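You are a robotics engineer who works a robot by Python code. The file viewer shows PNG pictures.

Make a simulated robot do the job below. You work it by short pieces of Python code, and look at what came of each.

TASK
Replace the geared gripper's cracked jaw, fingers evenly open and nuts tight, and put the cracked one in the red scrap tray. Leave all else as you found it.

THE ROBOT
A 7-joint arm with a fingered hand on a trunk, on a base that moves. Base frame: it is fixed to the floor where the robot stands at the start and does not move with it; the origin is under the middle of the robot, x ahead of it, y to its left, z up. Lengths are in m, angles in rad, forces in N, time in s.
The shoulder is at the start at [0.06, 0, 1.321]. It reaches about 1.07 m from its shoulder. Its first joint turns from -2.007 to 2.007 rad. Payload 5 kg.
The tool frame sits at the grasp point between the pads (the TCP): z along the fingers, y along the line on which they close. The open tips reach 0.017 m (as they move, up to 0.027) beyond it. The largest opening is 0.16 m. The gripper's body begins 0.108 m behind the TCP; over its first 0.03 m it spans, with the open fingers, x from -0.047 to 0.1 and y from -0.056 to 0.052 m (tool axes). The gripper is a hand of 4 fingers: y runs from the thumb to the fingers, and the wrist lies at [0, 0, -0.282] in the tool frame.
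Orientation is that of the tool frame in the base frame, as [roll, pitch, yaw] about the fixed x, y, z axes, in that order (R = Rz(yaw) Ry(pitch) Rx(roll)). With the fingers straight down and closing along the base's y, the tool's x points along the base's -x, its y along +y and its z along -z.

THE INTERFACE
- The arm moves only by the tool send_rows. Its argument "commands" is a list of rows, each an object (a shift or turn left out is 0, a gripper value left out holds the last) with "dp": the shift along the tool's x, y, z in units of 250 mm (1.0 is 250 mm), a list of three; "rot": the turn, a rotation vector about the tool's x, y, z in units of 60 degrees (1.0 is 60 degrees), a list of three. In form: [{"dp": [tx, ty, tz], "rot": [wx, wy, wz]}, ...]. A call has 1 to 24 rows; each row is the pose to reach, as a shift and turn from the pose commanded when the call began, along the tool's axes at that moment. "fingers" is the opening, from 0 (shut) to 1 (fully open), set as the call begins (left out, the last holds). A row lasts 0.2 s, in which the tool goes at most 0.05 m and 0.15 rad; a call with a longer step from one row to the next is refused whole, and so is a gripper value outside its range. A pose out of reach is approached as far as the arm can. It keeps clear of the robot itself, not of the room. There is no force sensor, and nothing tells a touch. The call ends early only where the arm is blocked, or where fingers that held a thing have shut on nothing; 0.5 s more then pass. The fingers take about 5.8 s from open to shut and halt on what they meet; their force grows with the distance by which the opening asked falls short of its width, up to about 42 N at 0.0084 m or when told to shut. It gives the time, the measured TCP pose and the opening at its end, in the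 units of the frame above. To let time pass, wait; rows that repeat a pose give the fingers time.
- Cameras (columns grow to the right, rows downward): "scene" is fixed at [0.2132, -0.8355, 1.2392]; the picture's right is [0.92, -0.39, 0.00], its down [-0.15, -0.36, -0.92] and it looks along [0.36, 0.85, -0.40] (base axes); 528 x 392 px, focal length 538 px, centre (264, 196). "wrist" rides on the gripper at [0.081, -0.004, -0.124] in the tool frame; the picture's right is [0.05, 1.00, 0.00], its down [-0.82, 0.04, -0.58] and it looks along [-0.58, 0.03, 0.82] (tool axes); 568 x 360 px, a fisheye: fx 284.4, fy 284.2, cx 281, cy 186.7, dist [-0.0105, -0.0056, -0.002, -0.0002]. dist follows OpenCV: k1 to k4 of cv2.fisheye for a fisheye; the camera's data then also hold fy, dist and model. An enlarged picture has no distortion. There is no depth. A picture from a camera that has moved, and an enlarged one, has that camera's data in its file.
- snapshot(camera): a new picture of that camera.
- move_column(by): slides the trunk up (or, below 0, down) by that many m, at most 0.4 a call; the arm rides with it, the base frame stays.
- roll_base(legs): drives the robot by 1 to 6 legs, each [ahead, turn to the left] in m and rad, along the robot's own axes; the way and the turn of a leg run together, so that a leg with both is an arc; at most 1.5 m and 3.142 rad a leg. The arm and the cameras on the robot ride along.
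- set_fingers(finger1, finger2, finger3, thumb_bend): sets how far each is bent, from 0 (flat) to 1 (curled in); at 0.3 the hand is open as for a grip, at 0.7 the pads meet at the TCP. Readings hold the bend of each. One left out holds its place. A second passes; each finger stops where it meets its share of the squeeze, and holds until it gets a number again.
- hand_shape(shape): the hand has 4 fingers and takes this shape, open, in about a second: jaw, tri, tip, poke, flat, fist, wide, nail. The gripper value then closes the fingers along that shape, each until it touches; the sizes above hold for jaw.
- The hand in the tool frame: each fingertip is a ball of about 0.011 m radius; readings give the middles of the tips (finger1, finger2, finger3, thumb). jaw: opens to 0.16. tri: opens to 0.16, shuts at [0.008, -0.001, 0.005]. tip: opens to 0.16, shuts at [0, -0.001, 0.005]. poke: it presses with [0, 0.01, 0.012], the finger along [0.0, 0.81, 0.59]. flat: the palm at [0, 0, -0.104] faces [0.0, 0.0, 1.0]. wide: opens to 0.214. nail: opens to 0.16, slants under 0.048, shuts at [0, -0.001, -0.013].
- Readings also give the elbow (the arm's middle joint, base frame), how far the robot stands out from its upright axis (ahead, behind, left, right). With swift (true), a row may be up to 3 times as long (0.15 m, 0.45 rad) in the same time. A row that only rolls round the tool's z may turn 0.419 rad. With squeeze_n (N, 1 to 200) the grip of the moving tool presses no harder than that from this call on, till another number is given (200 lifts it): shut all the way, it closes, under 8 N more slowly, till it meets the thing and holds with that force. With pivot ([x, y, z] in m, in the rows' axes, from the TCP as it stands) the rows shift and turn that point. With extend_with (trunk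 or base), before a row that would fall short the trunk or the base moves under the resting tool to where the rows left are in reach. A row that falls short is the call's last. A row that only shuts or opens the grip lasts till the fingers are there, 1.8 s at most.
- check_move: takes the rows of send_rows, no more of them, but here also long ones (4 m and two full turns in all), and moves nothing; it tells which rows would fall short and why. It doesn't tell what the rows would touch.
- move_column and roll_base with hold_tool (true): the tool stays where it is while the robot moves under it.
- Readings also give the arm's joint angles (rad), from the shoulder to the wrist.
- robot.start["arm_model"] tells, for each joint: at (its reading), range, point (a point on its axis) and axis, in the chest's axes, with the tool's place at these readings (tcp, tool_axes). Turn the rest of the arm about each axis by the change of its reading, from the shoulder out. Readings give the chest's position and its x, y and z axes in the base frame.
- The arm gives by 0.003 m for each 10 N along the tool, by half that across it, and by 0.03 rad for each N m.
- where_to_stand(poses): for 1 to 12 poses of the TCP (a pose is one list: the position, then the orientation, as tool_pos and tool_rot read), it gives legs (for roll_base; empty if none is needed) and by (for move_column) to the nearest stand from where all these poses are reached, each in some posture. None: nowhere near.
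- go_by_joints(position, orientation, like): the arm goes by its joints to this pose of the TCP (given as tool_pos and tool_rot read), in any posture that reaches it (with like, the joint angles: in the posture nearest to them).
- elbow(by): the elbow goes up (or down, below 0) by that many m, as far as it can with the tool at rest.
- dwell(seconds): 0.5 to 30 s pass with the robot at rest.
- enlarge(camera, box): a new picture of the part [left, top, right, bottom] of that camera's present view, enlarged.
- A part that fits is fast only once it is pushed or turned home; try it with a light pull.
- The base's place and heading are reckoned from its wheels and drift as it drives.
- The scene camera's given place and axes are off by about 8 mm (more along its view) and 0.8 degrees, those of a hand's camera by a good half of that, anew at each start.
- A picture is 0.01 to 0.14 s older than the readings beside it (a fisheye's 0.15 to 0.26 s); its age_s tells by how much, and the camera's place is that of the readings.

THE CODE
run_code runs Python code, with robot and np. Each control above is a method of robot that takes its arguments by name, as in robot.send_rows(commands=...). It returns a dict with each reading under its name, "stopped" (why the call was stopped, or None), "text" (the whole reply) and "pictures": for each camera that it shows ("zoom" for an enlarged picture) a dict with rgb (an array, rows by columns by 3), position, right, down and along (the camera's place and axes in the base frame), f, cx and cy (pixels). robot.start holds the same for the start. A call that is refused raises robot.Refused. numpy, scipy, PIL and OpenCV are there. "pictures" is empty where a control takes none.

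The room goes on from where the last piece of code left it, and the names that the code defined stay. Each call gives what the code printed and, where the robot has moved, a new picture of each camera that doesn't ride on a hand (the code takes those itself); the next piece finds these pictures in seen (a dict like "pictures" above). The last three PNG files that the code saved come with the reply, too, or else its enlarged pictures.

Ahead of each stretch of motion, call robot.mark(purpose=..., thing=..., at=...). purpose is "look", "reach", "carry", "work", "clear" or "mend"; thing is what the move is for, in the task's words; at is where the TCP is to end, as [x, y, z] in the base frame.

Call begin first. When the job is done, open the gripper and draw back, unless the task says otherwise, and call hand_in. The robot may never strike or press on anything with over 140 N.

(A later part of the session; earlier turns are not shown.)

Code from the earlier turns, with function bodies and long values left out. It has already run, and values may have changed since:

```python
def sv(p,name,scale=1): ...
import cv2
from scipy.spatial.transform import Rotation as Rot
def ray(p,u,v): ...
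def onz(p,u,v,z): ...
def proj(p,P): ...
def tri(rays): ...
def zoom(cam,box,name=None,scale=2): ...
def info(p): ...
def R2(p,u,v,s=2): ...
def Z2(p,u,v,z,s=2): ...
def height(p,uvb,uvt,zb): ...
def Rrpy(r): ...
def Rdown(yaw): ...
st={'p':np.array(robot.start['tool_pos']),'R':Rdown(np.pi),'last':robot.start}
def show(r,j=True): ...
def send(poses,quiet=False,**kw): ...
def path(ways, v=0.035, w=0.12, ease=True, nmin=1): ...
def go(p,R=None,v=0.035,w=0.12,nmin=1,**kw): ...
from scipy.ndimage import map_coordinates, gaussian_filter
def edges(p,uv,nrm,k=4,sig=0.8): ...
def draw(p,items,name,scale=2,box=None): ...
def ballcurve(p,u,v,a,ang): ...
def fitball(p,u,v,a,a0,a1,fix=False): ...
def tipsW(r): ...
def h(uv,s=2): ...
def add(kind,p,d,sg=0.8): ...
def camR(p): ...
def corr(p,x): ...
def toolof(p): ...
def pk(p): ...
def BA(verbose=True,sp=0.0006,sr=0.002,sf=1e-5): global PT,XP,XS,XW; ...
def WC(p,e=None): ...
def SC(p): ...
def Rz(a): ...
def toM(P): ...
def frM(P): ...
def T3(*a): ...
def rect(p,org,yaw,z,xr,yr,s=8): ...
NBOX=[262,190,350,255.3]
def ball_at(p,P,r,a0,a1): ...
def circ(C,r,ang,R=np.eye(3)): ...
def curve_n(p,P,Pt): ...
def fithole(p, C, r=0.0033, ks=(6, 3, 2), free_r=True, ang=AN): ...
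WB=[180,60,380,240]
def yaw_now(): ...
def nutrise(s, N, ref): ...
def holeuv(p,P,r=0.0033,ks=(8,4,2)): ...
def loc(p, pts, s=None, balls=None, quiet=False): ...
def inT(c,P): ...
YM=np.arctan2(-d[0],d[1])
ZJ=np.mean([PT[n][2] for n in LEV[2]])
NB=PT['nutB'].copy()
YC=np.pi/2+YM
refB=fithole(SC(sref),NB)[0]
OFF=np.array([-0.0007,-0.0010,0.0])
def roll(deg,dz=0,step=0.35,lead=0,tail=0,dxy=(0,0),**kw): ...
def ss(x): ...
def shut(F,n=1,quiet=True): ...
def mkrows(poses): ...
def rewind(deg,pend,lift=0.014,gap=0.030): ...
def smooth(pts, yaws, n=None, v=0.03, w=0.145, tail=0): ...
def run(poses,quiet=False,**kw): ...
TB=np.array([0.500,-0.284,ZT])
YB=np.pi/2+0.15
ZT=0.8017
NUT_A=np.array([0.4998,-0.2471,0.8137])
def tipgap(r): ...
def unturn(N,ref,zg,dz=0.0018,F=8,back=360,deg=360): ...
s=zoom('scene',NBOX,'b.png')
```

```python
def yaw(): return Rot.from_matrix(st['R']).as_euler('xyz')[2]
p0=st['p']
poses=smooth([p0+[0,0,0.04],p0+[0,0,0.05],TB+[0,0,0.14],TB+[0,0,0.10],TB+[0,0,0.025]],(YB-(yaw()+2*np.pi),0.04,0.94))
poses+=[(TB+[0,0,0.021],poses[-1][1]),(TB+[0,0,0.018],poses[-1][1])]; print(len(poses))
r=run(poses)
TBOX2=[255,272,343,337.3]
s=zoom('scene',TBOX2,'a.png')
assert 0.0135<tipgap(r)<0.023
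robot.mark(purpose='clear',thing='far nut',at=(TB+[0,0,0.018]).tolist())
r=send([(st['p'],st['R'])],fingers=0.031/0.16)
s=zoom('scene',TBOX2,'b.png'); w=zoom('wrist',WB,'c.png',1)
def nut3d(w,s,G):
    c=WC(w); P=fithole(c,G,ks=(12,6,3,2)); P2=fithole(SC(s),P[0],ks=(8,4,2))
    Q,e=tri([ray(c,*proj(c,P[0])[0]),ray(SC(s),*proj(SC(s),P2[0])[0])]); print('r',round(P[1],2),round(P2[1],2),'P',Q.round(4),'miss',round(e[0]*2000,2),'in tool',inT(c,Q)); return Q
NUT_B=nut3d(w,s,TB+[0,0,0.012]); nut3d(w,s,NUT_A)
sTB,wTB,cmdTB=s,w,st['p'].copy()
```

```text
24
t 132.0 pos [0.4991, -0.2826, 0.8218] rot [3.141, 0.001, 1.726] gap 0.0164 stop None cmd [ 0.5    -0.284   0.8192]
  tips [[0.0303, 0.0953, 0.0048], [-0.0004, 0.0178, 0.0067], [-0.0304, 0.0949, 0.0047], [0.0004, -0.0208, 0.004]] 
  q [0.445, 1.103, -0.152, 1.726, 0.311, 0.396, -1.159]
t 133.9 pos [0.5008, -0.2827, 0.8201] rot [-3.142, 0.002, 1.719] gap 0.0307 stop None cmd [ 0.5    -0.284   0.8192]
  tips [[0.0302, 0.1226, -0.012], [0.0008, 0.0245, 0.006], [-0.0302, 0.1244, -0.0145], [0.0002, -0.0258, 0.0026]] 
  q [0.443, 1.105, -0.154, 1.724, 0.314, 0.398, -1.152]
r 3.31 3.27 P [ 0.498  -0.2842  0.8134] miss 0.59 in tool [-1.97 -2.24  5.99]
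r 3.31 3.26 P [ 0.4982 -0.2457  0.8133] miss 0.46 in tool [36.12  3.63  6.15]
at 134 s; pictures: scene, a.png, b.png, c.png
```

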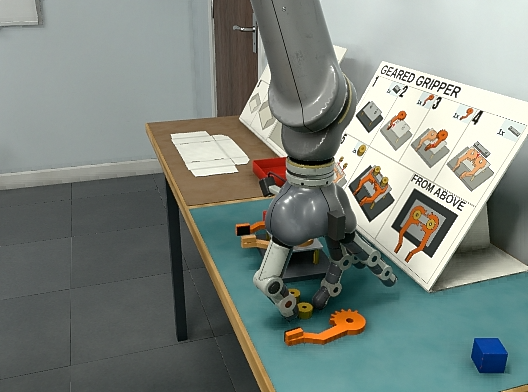

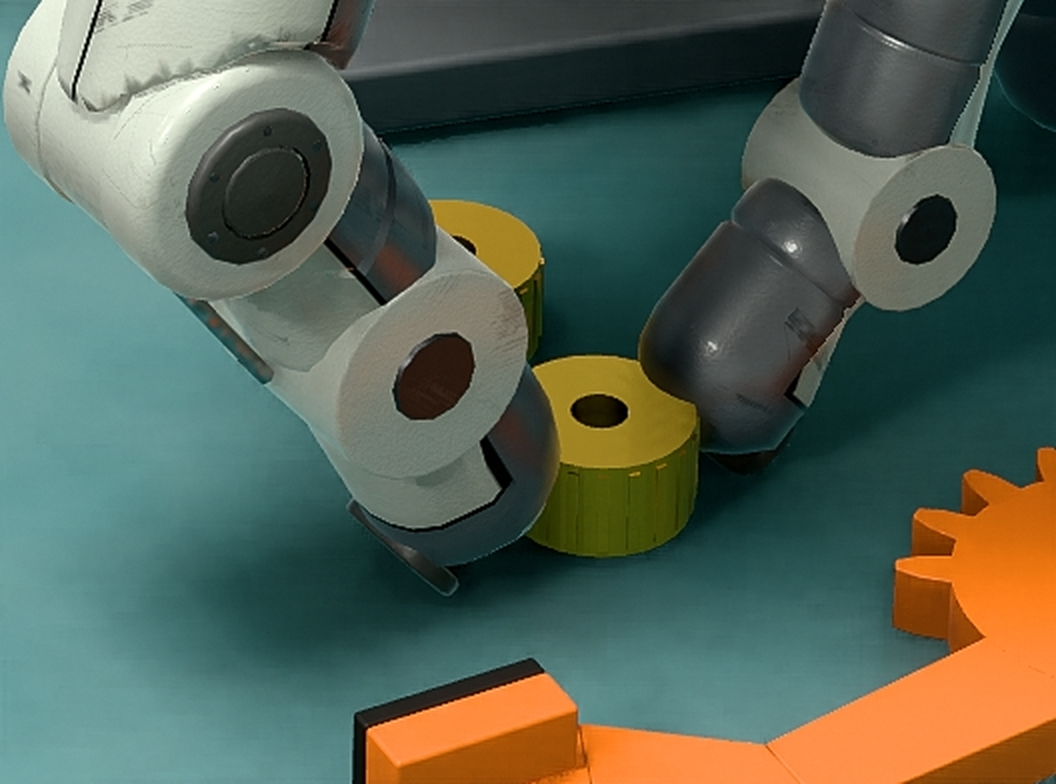

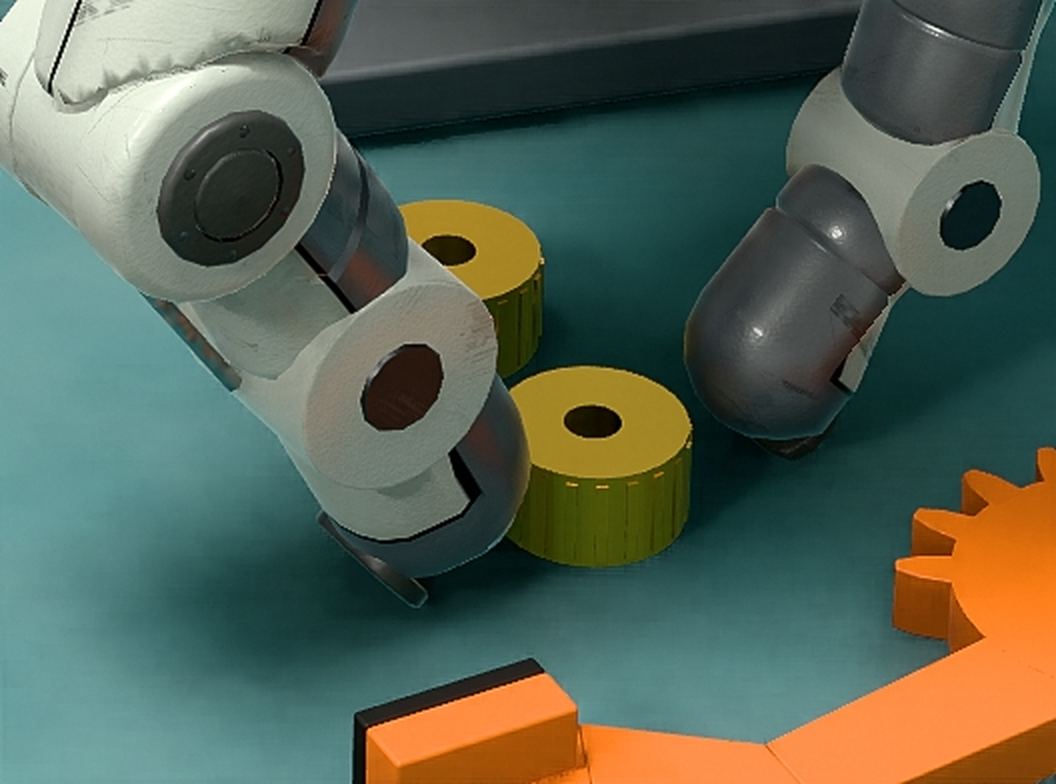

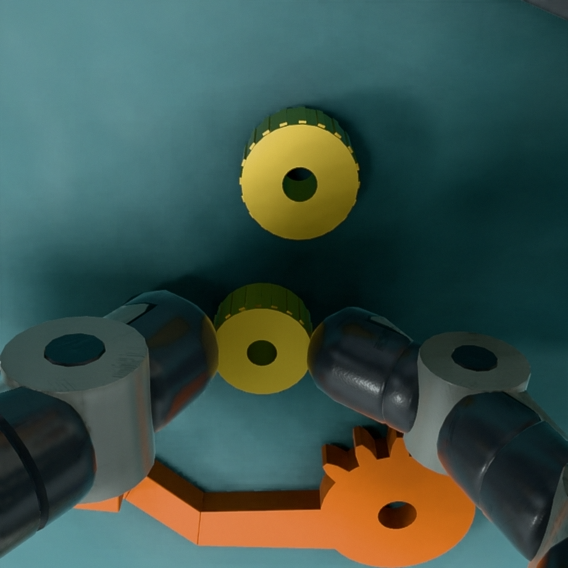

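```python
BR=frM([0,24,0]); pBr=BR+OFF+[0,0,0.035]
robot.mark(purpose='reach',thing='bridge',at=(BR+[0,0,0.003]).tolist())
p0=st['p']
run(smooth([p0+[0,0,0.05],p0+[0.005,0.015,0.09]],(0,0,1),v=0.025),quiet=True)
r=robot.hand_shape(shape='nail'); show(r)
p0=st['p']
poses=smooth([p0+[0.01,0.04,0.02],pBr+[0,0,0.04],pBr],(YC-yaw(),0,1),n=22,tail=1)
r=run(poses,fingers=0.028/0.16)
w=zoom('wrist',WB,'a.png'); s=zoom('scene',NBOX,'b.png')
```

```text
t 136.3 pos [0.5059, -0.2675, 0.9101] rot [-3.142, 0.0, 1.719] gap 0.1595 stop None cmd [ 0.505  -0.269   0.9092]
  tips [[0.0302, 0.1226, -0.012], [0.0002, 0.087, 0.0076], [-0.0302, 0.1244, -0.0145], [0.0003, -0.0888, 0.0045]] 
  q [0.358, 0.904, -0.222, 1.836, 0.281, 0.517, -1.15]
t 141.1 pos [0.5558, -0.1369, 0.8903] rot [-3.139, 0.001, 1.426] gap 0.0287 stop None cmd [ 0.5559 -0.1382  0.8886]
  tips [[0.0294, 0.1252, -0.0142], [0.0001, 0.0236, -0.0124], [-0.0302, 0.1244, -0.0145], [0.0008, -0.0269, -0.0144]] 
  q [0.026, 0.956, -0.291, 1.834, 0.456, 0.51, -0.723]
at 141 s; pictures: scene, a.png, b.png
```

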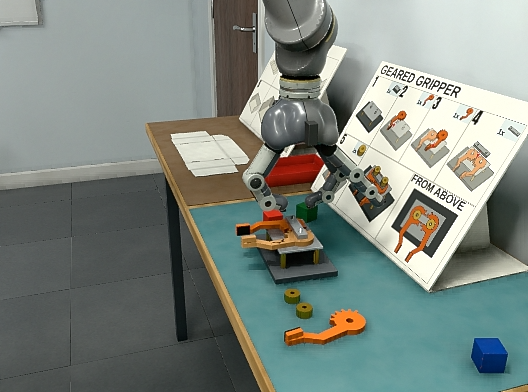

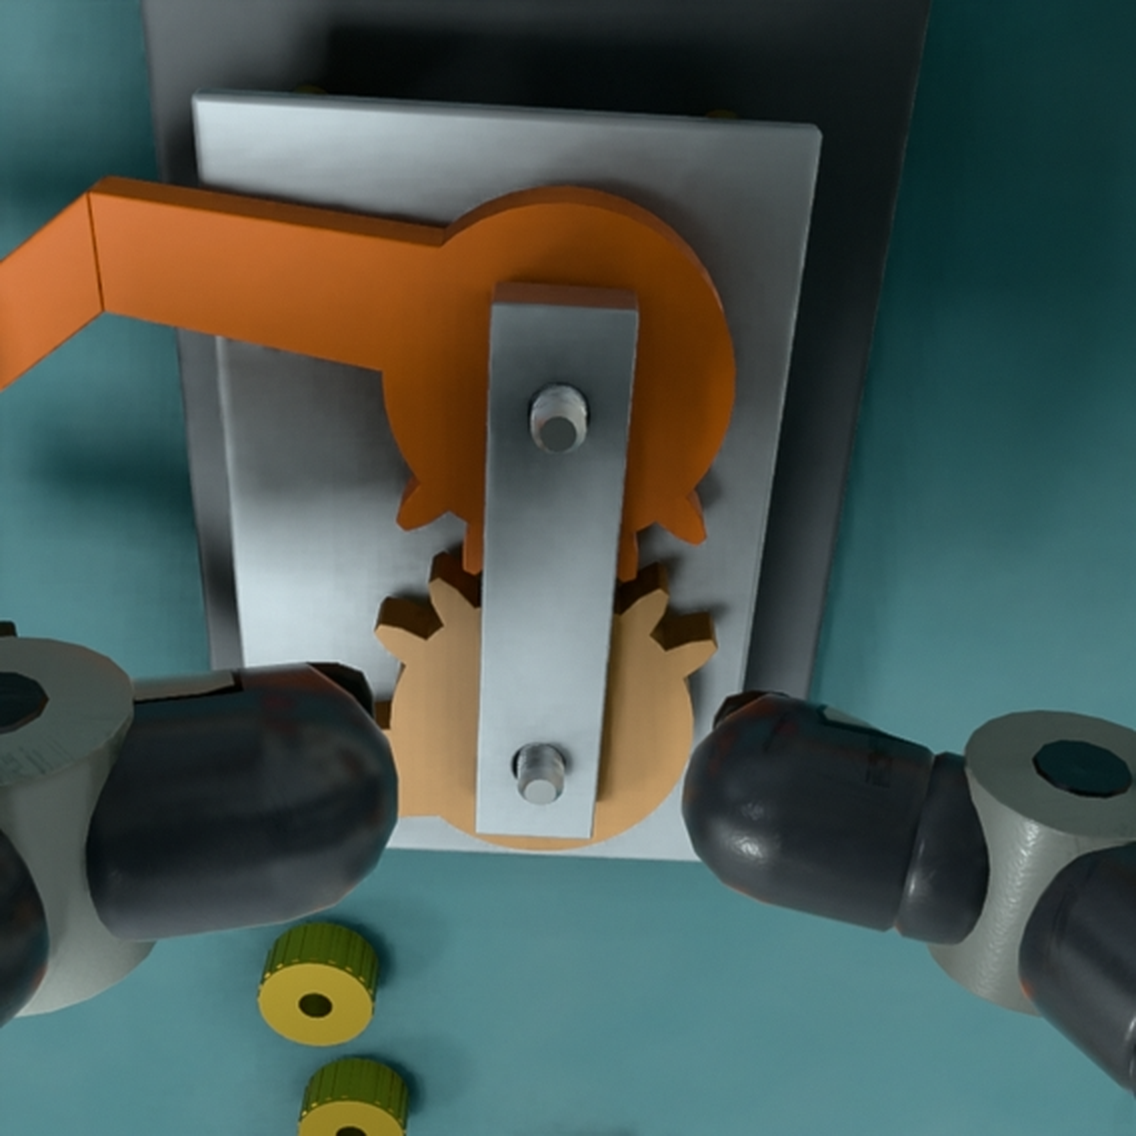

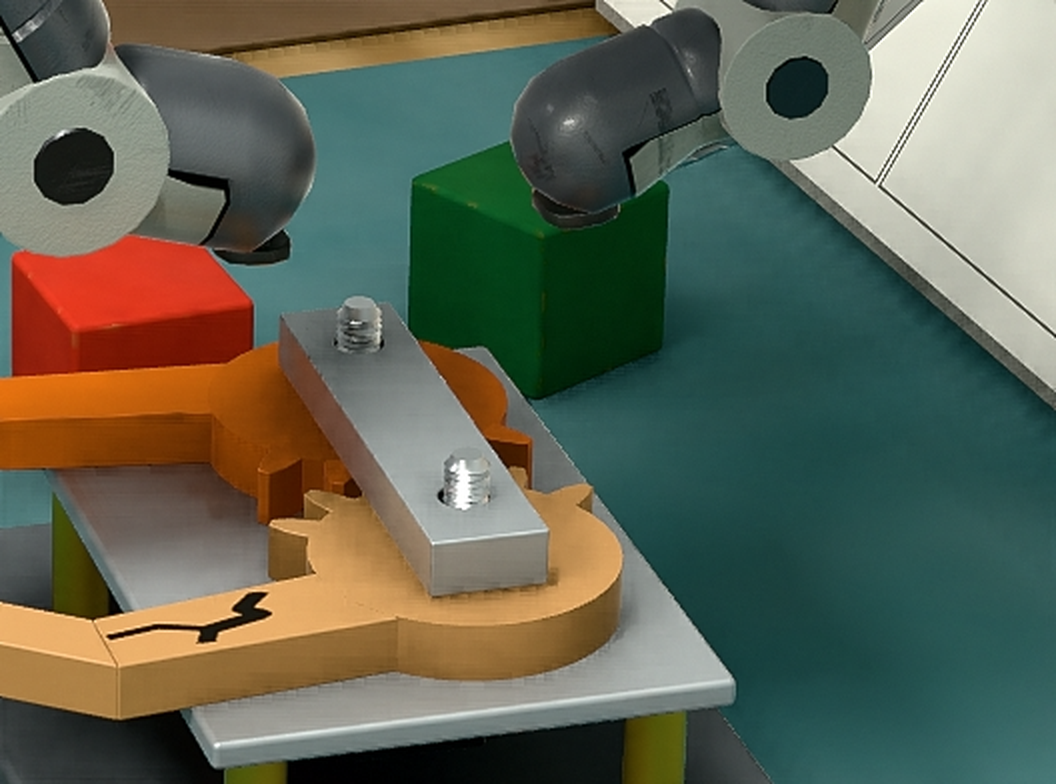

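```python
wBr0,sBr0=w,s
G={k:PT[k].copy() for k in ['g_elb_o','g_elb_i','g_root_i','g_root_o']}
pts=[(G['g_elb_o'],h((88,192))),(G['g_elb_i'],h((104,311))),(G['g_root_i'],h((382,371))),(G['g_root_o'],h((440,247)))]
SA=frM([0,0,14.5]); SB=frM([0,48,14.5])
pts+=[(SA,h((541,788))),(SB,h((559,432)))]
c=loc(w,pts); print([(proj(c,P)[0]-uv).round(2) for P,uv in pts])
print('bridge mid',inT(c,BR))
for S in(SA,SB):
    P=fithole(c,S,0.002,ks=(2,1.5)); print(toM(P[0]),P[1:]); P=fithole(SC(s),S,0.002,ks=(2,1.5)); print('  scene',toM(P[0]),P[1:])
ZB=ZJ+0.0084
print([toM(Z2(c,*uv,ZB)).round(2) for uv in [(492,303),(638,308),(476,833),(591,838)]])
cs=SC(s)
for uv in [(291,256),(270,264),(532,205),(570,228)]:
    o,d=R2(cs,*uv); o=c['R'].T@(o-c['t']); d=c['R'].T@d
    print([((o+d*(x-o[0])/d[0])*1000).round(1) for x in (0.003,-0.003,-0.007)])
```

```text
true tool [ 0.5566 -0.1367  0.8903] minus cmd [0.66 1.54 1.68] rot err [-0.0015 -0.0017 -0.0019] cost 15.4
[array([0.07, 0.1 ]), array([ 0.24, -0.47]), array([ 0.49, -0.3 ]), array([-0.29,  0.  ]), array([-0.02,  0.54]), array([-0.42,  0.18])]
bridge mid [-0.49  0.06 36.68]
[-0.11384007 -0.50465445 14.5       ] (np.float64(2.021215220984634), 0.13871210926978983)
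  scene [-0.20277071 -0.21493824 14.5       ] (np.float64(1.945852098316735), 0.03828024483898465)
[-0.04765243 47.84153597 14.5       ] (np.float64(2.0062484264184257), 0.03201001641107503)
  scene [-0.05512875 47.86496098 14.5       ] (np.float64(2.0496713873079133), 0.05160282350964947)
[array([-7.72, 59.79,  8.4 ]), array([ 8.07, 60.07,  8.4 ]), array([ -8.51, -12.17,   8.4 ]), array([  7.28, -12.26,   8.4 ])]
[array([  3. , -16. ,   4.3]), array([ -3. , -17.8,   1.5]), array([ -7. , -19. ,  -0.5])]
[array([  3. , -18.9,   5.2]), array([ -3. , -20.6,   2.3]), array([ -7. , -21.8,   0.4])]
[array([ 3. , 17.5,  0.8]), array([-3. , 15.4, -2.1]), array([-7., 14., -4.])]
[array([ 3. , 22.9,  4.8]), array([-3. , 20.8,  1.9]), array([-7. , 19.4, -0. ])]
at 141 s; pictures: none, as the robot has not moved
```

```python
SA=frM([0,0,15.0]); SB=frM([0,48,15.0])
def seg(a,b,n=12,m=0.08):
    a,b=np.array(a,float),np.array(b,float); t=np.linspace(m,1-m,n)[:,None]; return a+t*(b-a),a+(t+0.002)*(b-a)
def track(pref,cref,pnew,cnew,P,half=0.005,s=6,rng=0.003):
    # match a level patch around P between two views; gives the pixel of P in the new one
    a=rect(cref,P,YM,P[2],(-half*1e3,half*1e3),(-half*1e3,half*1e3),s); H=(half+rng)*1e3
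    b=rect(cnew,P,YM,P[2],(-H,H),(-H,H),s)
    def g(x):
        x=gaussian_filter(np.log(x.astype(np.float32)+10),(1.2,1.2,0)); return np.sqrt((np.gradient(x,axis=0)**2+np.gradient(x,axis=1)**2).sum(2)).astype(np.float32)
    m=cv2.matchTemplate(g(b),g(a),cv2.TM_CCOEFF_NORMED); j,i=np.unravel_index(m.argmax(),m.shape)
    sub=lambda l,c,r:0.5*(l-r)/(l-2*c+r)
    if not(0<i<m.shape[1]-1 and 0<j<m.shape[0]-1): return None,0
    dx=(i+sub(*m[j,i-1:i+2]))/s-rng*1e3; dy=-((j+sub(*m[j-1:j+2,i]))/s-rng*1e3)
    return proj(cnew,P+Rz(YM)@[dx/1e3,dy/1e3,0])[0],m.max()
cREF=WC(wBr0)
TP=[G['g_root_i'],G['g_elb_i'],frM([-18,31,0]),frM([18,31,0])]
def autoloc(w,P=None,extra=[],thr=0.75,ref=None):
    c=WC(w,np.zeros(6)); pts=[]; sc=[]
    for Q in (P or TP):
        uv,m=track(None,ref or cREF,w,c,Q); sc.append(round(float(m),2))
        if m>thr: pts.append((Q,uv))
    pts+=extra; c=loc(w,pts); print(' match',sc,'res',[(proj(c,Q)[0]-uv).round(1).tolist() for Q,uv in pts]); return c
pg=np.r_[(st['p']+c['R']@[-0.0005,-0.0001,0])[:2],ZJ+0.0003]
poses=path([(pg,st['R'])],v=0.01); r=send(poses+[poses[-1]])
w=zoom('wrist',WB,'a.png'); s=zoom('scene',NBOX,'b.png')
c=autoloc(w,extra=[(S,holeuv(w,S,0.002,(4,2,1.5))[0]) for S in(SA,SB)]); print(inT(c,BR))
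```

```text
t 142.6 pos [0.5549, -0.1372, 0.8537] rot [-3.137, 0.001, 1.426] gap 0.0287 stop None cmd [ 0.5558 -0.1387  0.8539]
  tips [[0.0294, 0.1252, -0.0142], [0.0001, 0.0236, -0.0124], [-0.0302, 0.1244, -0.0145], [0.0008, -0.0269, -0.0144]] 
  q [0.058, 1.035, -0.255, 1.794, 0.483, 0.457, -0.724]
true tool [ 0.5562 -0.1381  0.8535] minus cmd [ 0.4   0.58 -0.43] rot err [0.0091 0.0046 0.0013] cost 20.5
 match [0.93, 0.45, 0.56, 0.5] res [[-0.6, -0.7], [0.1, -0.5], [0.4, 1.0]]
[ 0.96  0.33 -0.13]
at 143 s; pictures: scene, a.png, b.png
```

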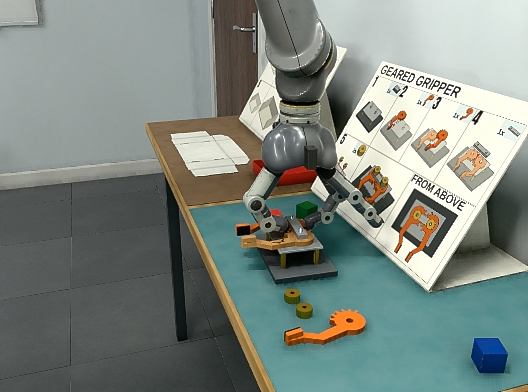

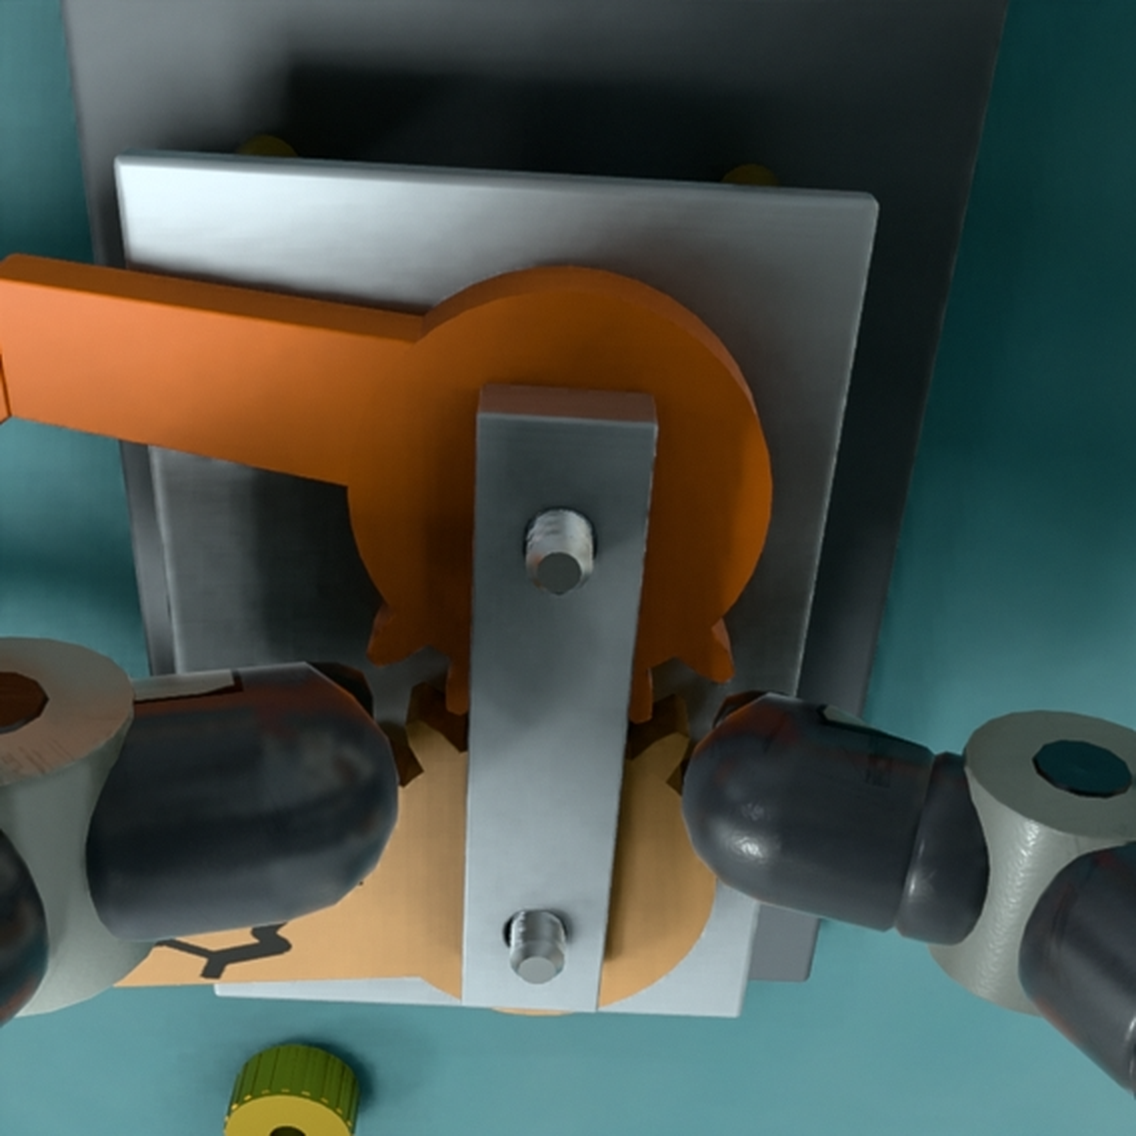

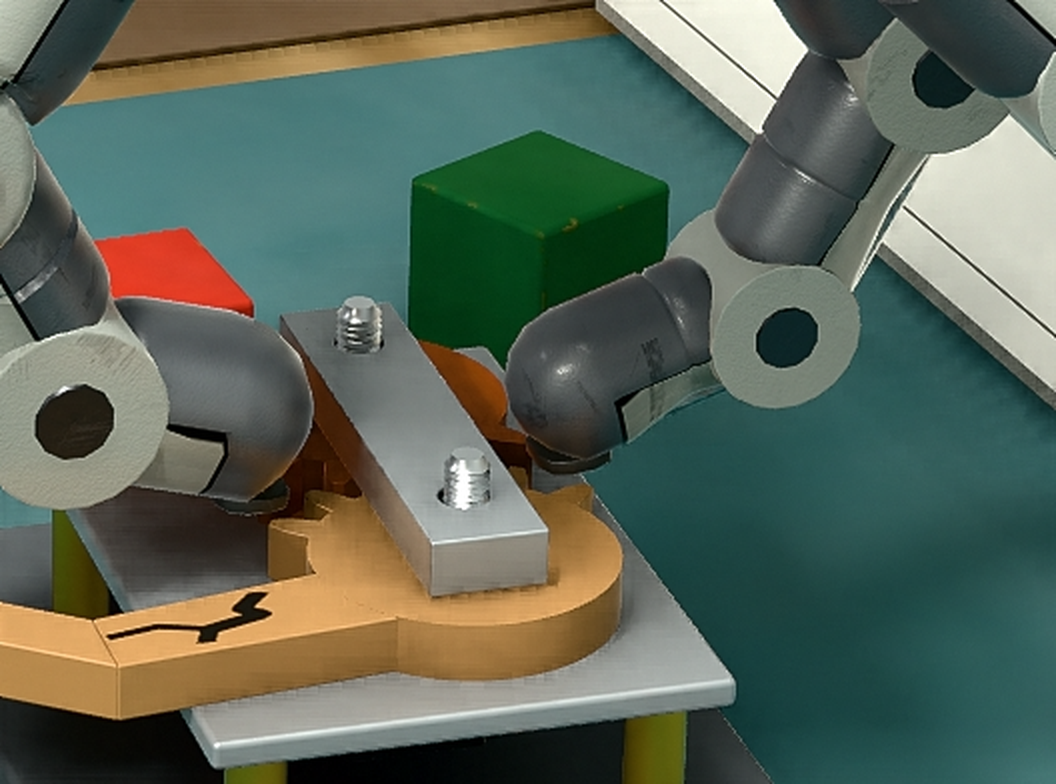

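```python
wBr1=w
pg=pg+[0,0.0004,0.0010]
r=send([(pg,st['R'])]*2,fingers=0,squeeze_n=5); print(r['bend'])
w=zoom('wrist',WB,'a.png'); s=zoom('scene',NBOX,'b.png')
```

```text
t 143.5 pos [0.5564, -0.1369, 0.856] rot [-3.139, 0.001, 1.426] gap 0.0125 stop None cmd [ 0.5558 -0.1383  0.8549]
  tips [[0.0294, 0.1252, -0.0142], [0.0, 0.0145, -0.0105], [-0.0302, 0.1244, -0.0145], [0.0003, -0.0201, -0.0134]] 
  q [0.056, 1.031, -0.257, 1.794, 0.482, 0.459, -0.724]
[0.01, 0.72, 0.02, 0.58]
at 144 s; pictures: scene, a.png, b.png
```

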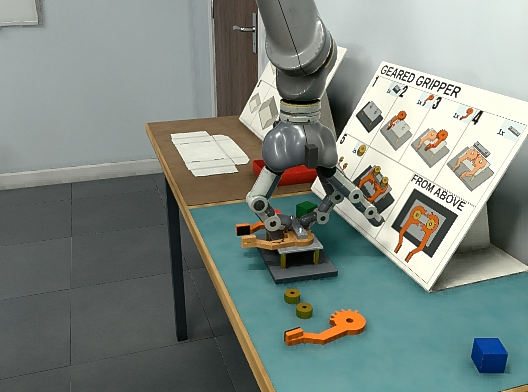

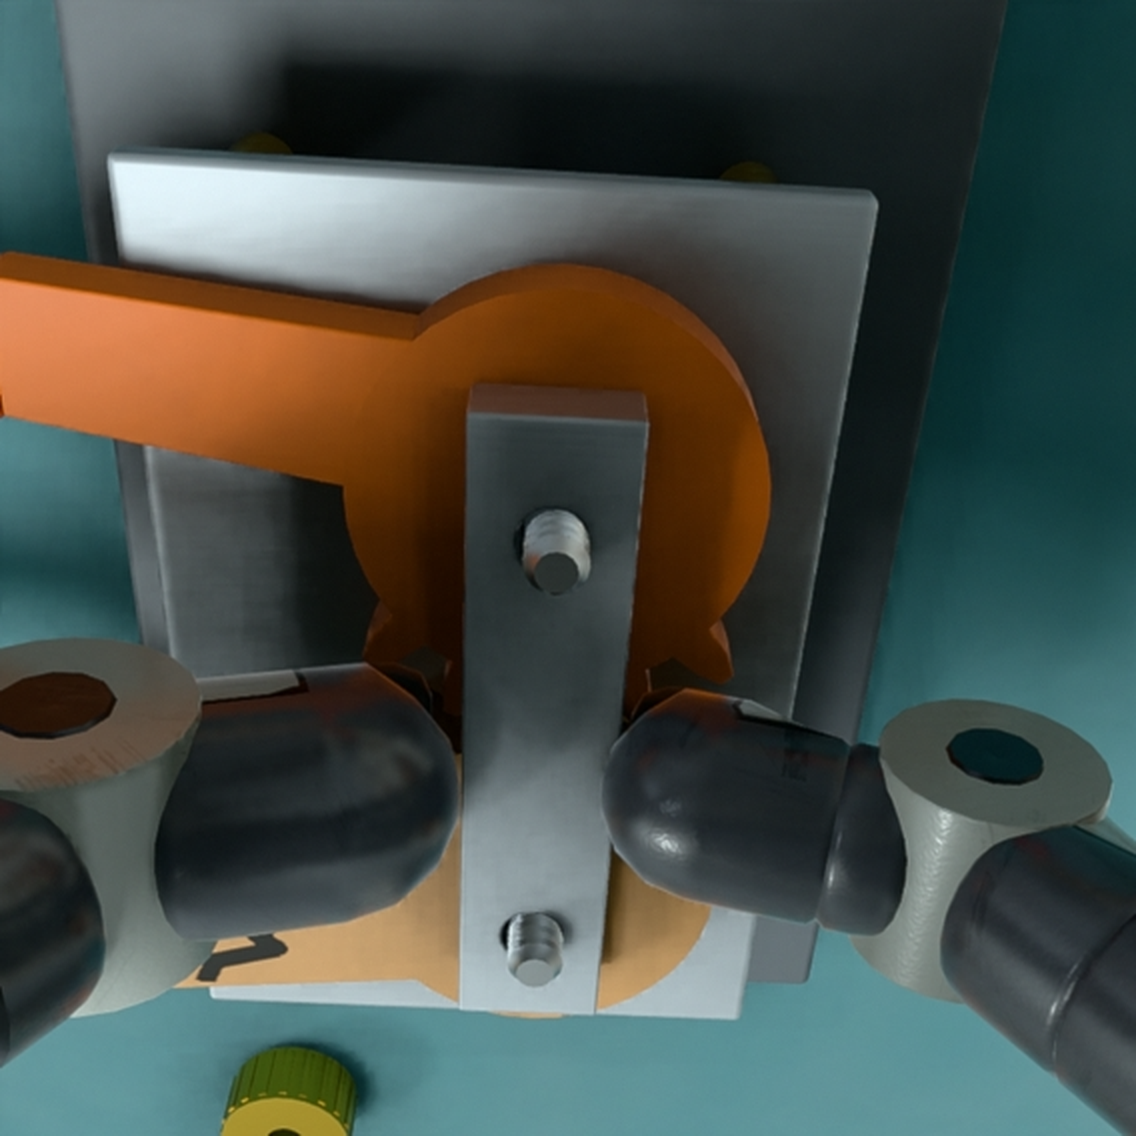

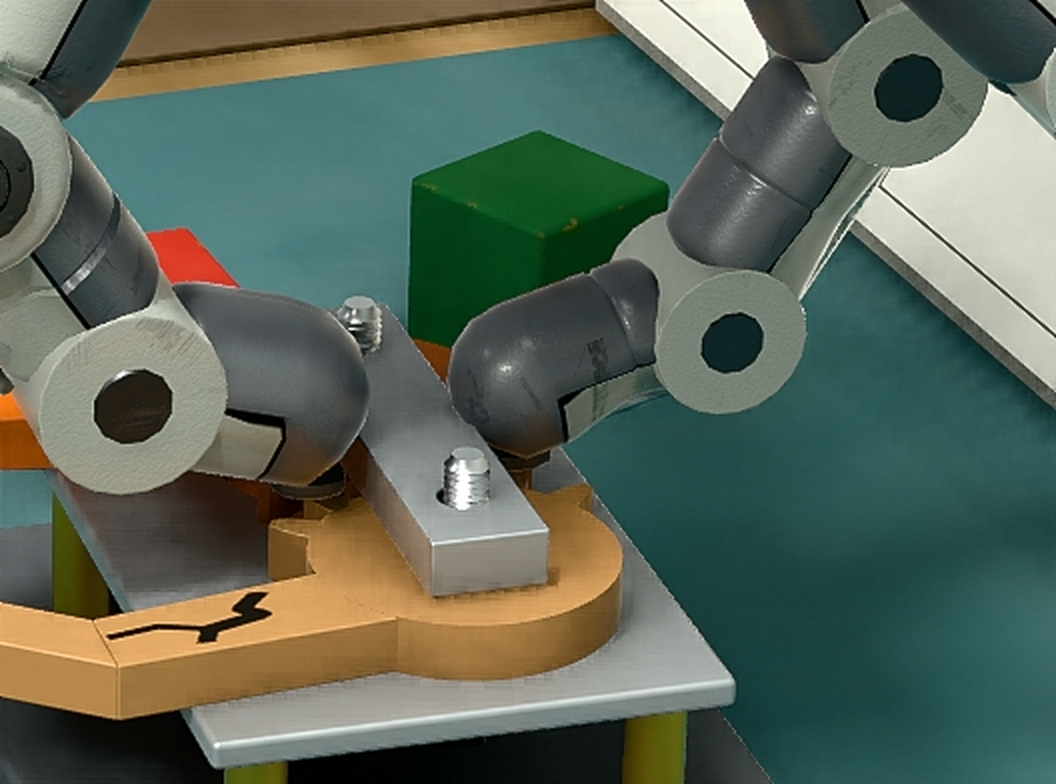

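```python
def wait(t=0.5):
    r=robot.dwell(seconds=t); st['last']=r; show(r); return r
r=wait()
w=zoom('wrist',[225,130,330,235],'a.png'); s=zoom('scene',[275,208,319,240.7],'b.png')
```

```text
t 144.1 pos [0.5573, -0.138, 0.8558] rot [-3.139, 0.001, 1.426] gap 0.0098 stop None cmd [ 0.5558 -0.1383  0.8549]
  tips [[0.0303, 0.1173, -0.0078], [0.0004, 0.0147, -0.0122], [-0.0297, 0.1183, -0.0091], [-0.0003, -0.0179, -0.0135]] 
  q [0.056, 1.03, -0.257, 1.796, 0.482, 0.461, -0.723]
at 144 s; pictures: scene, a.png, b.png
```

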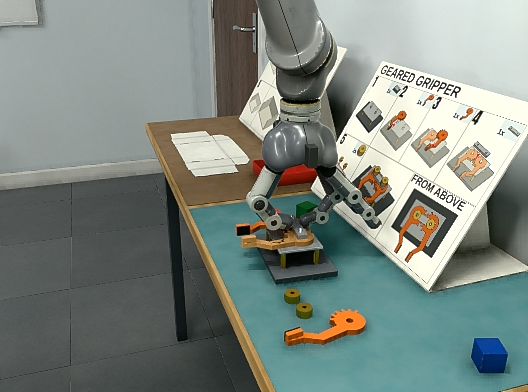

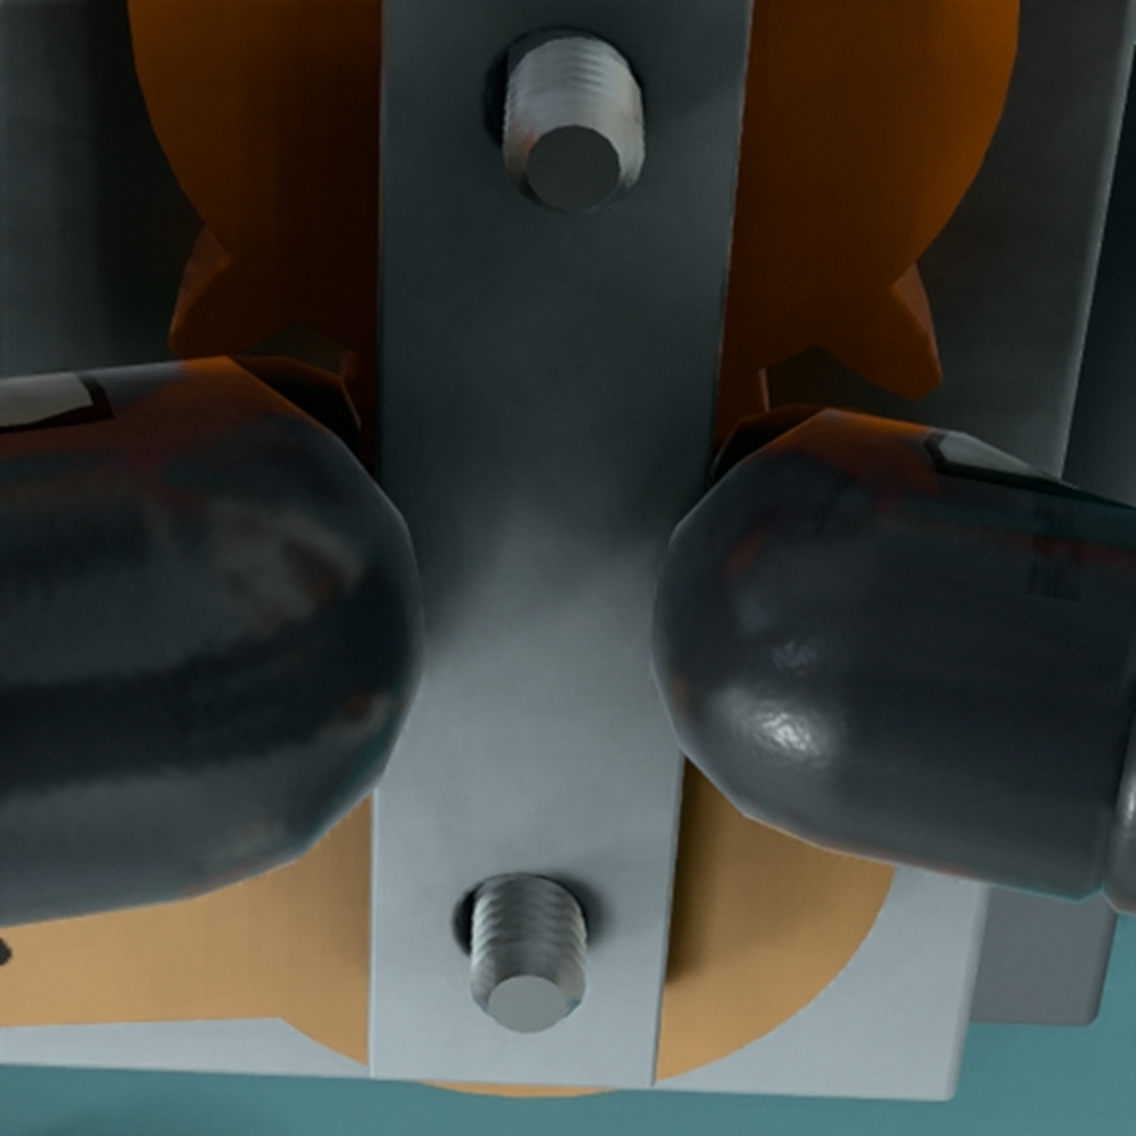

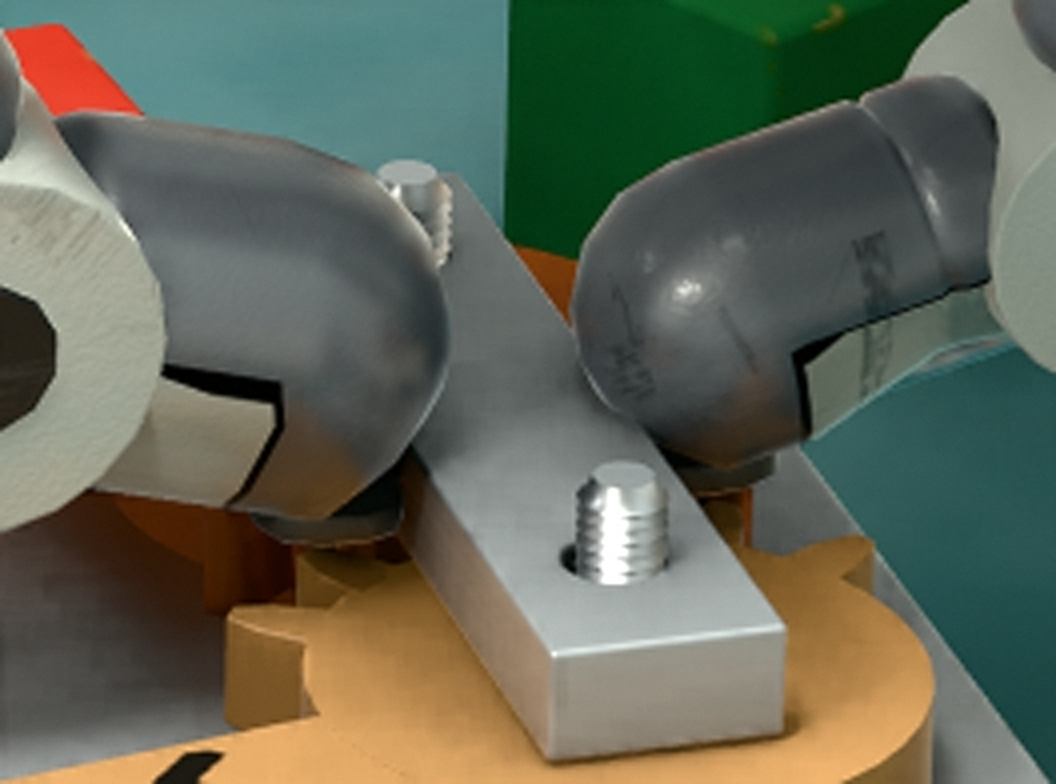

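```python
wBr2=zoom('wrist',WB); cmdBr=st['p'].copy()
r=robot.set_fingers(finger1=0.02,finger3=0.02); st['last']=r; show(r); print(r['bend'])
TBR=np.array([0.515,-0.425,ZT])
robot.mark(purpose='carry',thing='bridge',at=(TBR+[0,0,0.001]).tolist())
r=send([(st['p']+[0,0,z],st['R']) for z in(0.001,0.003,0.005,0.005)])
w=zoom('wrist',WB,'a.png'); s=zoom('scene',NBOX,'b.png')
```

```text
t 145.0 pos [0.5573, -0.138, 0.8559] rot [-3.139, 0.001, 1.426] gap 0.1184 stop None cmd [ 0.5558 -0.1383  0.8549]
  tips [[0.03, 0.1105, -0.0037], [0.0004, 0.0147, -0.0122], [-0.0299, 0.1213, -0.012], [-0.0003, -0.0179, -0.0135]] 
  q [0.054, 1.03, -0.258, 1.796, 0.482, 0.461, -0.723]
[0.12, 0.73, 0.05, 0.58]
t 146.2 pos [0.5573, -0.137, 0.8604] rot [-3.139, 0.001, 1.426] gap 0.1169 stop None cmd [ 0.5558 -0.1383  0.8599]
  tips [[0.0309, 0.1099, -0.0032], [0.0001, 0.014, -0.0109], [-0.0295, 0.1222, -0.013], [-0.0003, -0.0178, -0.015]] 
  q [0.051, 1.019, -0.26, 1.803, 0.476, 0.464, -0.721]
at 146 s; pictures: scene, a.png, b.png
```

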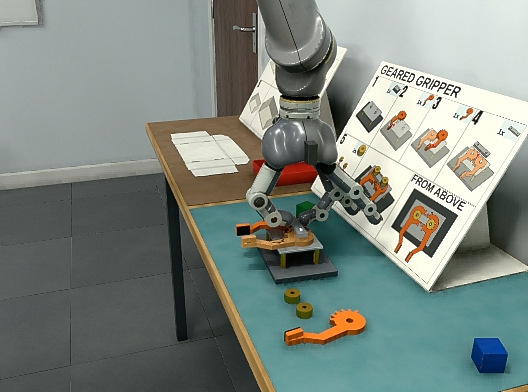

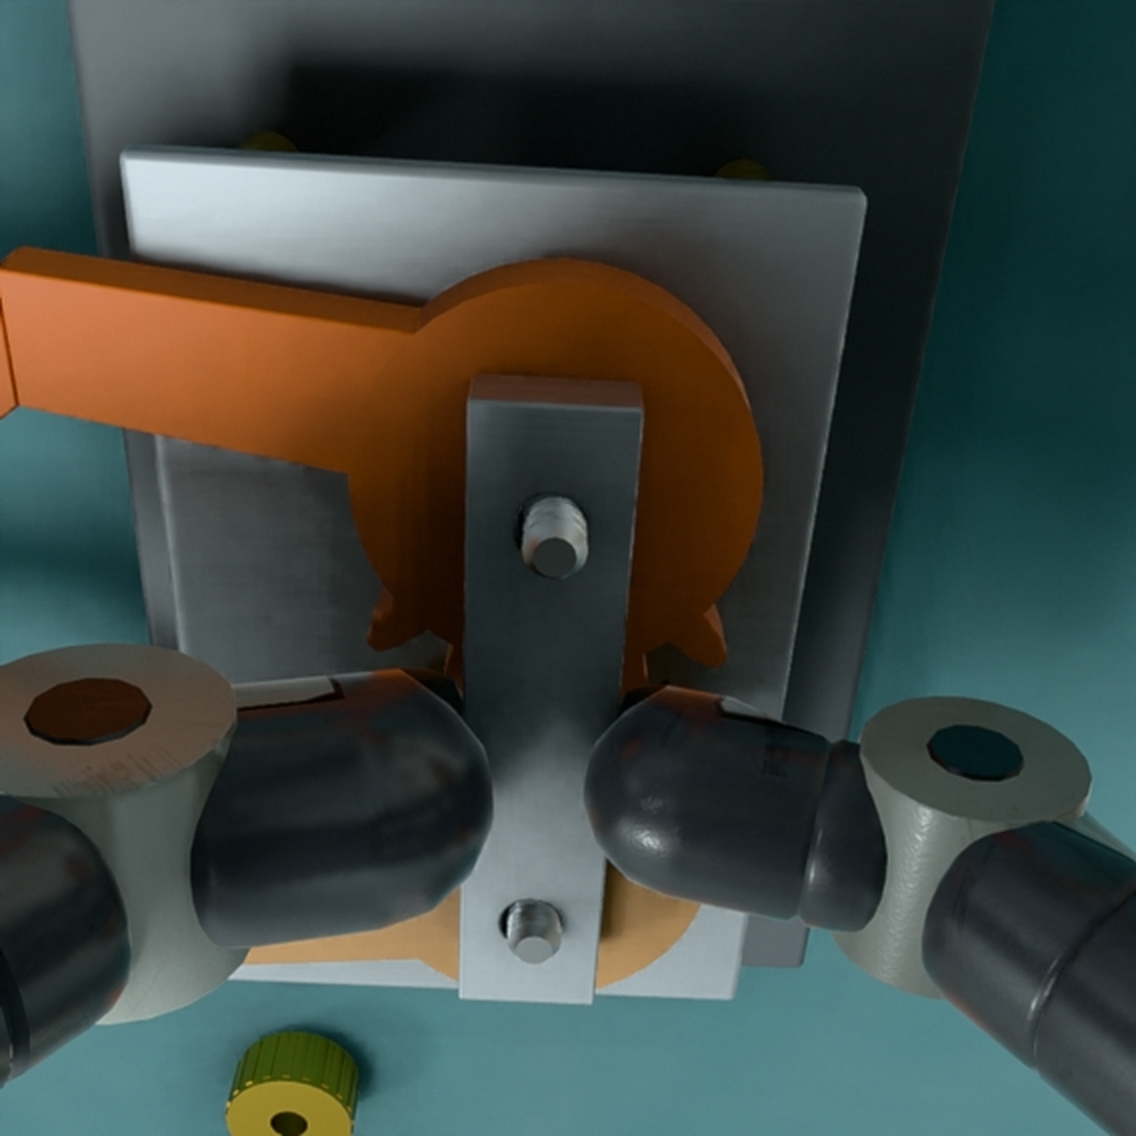

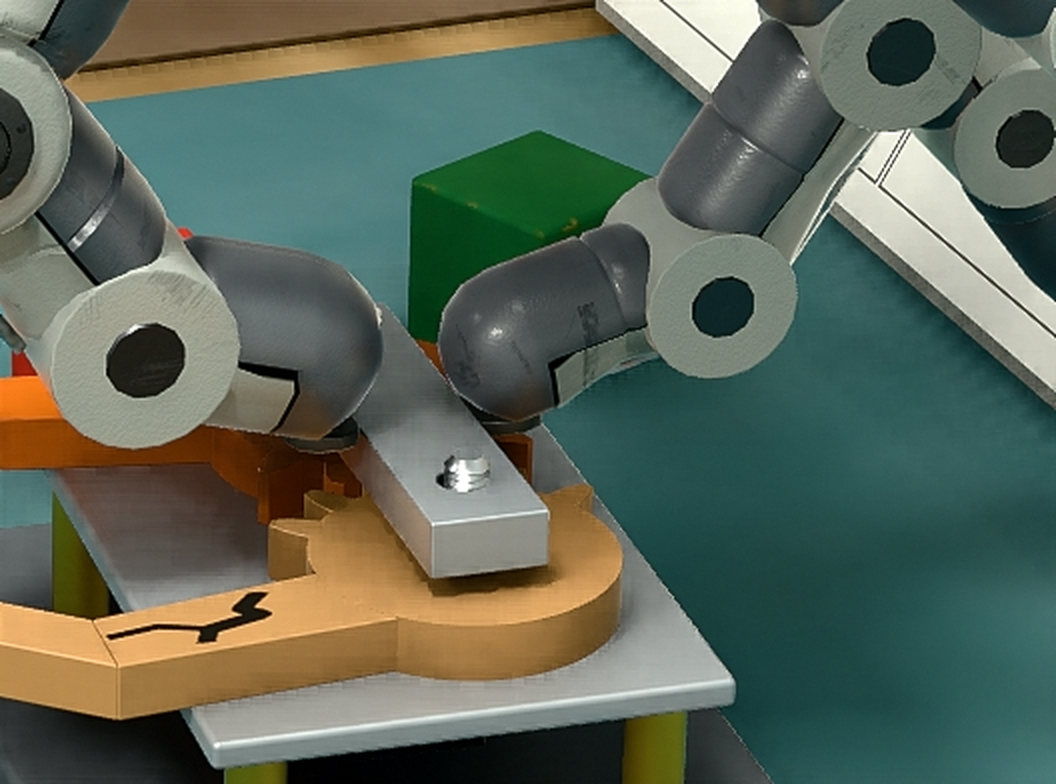

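```python
robot.mark(purpose='mend',thing='bridge',at=cmdBr.tolist())
r=send([(st['p']-[0,0,0.0015],st['R'])],quiet=True)
r=send([(st['p'],st['R']),(cmdBr+[0,0,0.001],st['R']),(cmdBr-[0,0,0.0002],st['R'])],fingers=0.020/0.16)
s=zoom('scene',NBOX,'c.png',1)
r=send([(st['p'],st['R'])]*2,fingers=0,squeeze_n=12); print(r['bend'])
w=zoom('wrist',[225,130,330,235],'a.png'); s=zoom('scene',[275,208,319,240.7],'b.png')
```

```text
t 148.7 pos [0.5558, -0.1365, 0.8552] rot [-3.139, 0.001, 1.426] gap 0.0199 stop None cmd [ 0.5558 -0.1383  0.8547]
  tips [[0.0302, 0.1209, -0.0119], [-0.0002, 0.0198, -0.012], [-0.0297, 0.1192, -0.011], [-0.0007, -0.0233, -0.0147]] 
  q [0.056, 1.031, -0.255, 1.798, 0.482, 0.456, -0.721]
t 150.0 pos [0.5562, -0.1359, 0.8554] rot [-3.139, 0.001, 1.426] gap 0.011 stop None cmd [ 0.5558 -0.1383  0.8547]
  tips [[0.0295, 0.1142, -0.0061], [-0.0003, 0.0151, -0.0122], [-0.0298, 0.1143, -0.0062], [0.0004, -0.0172, -0.0156]] 
  q [0.054, 1.03, -0.255, 1.798, 0.482, 0.457, -0.721]
[0.11, 0.73, 0.09, 0.58]
at 150 s; pictures: scene, c.png, a.png, b.png
```

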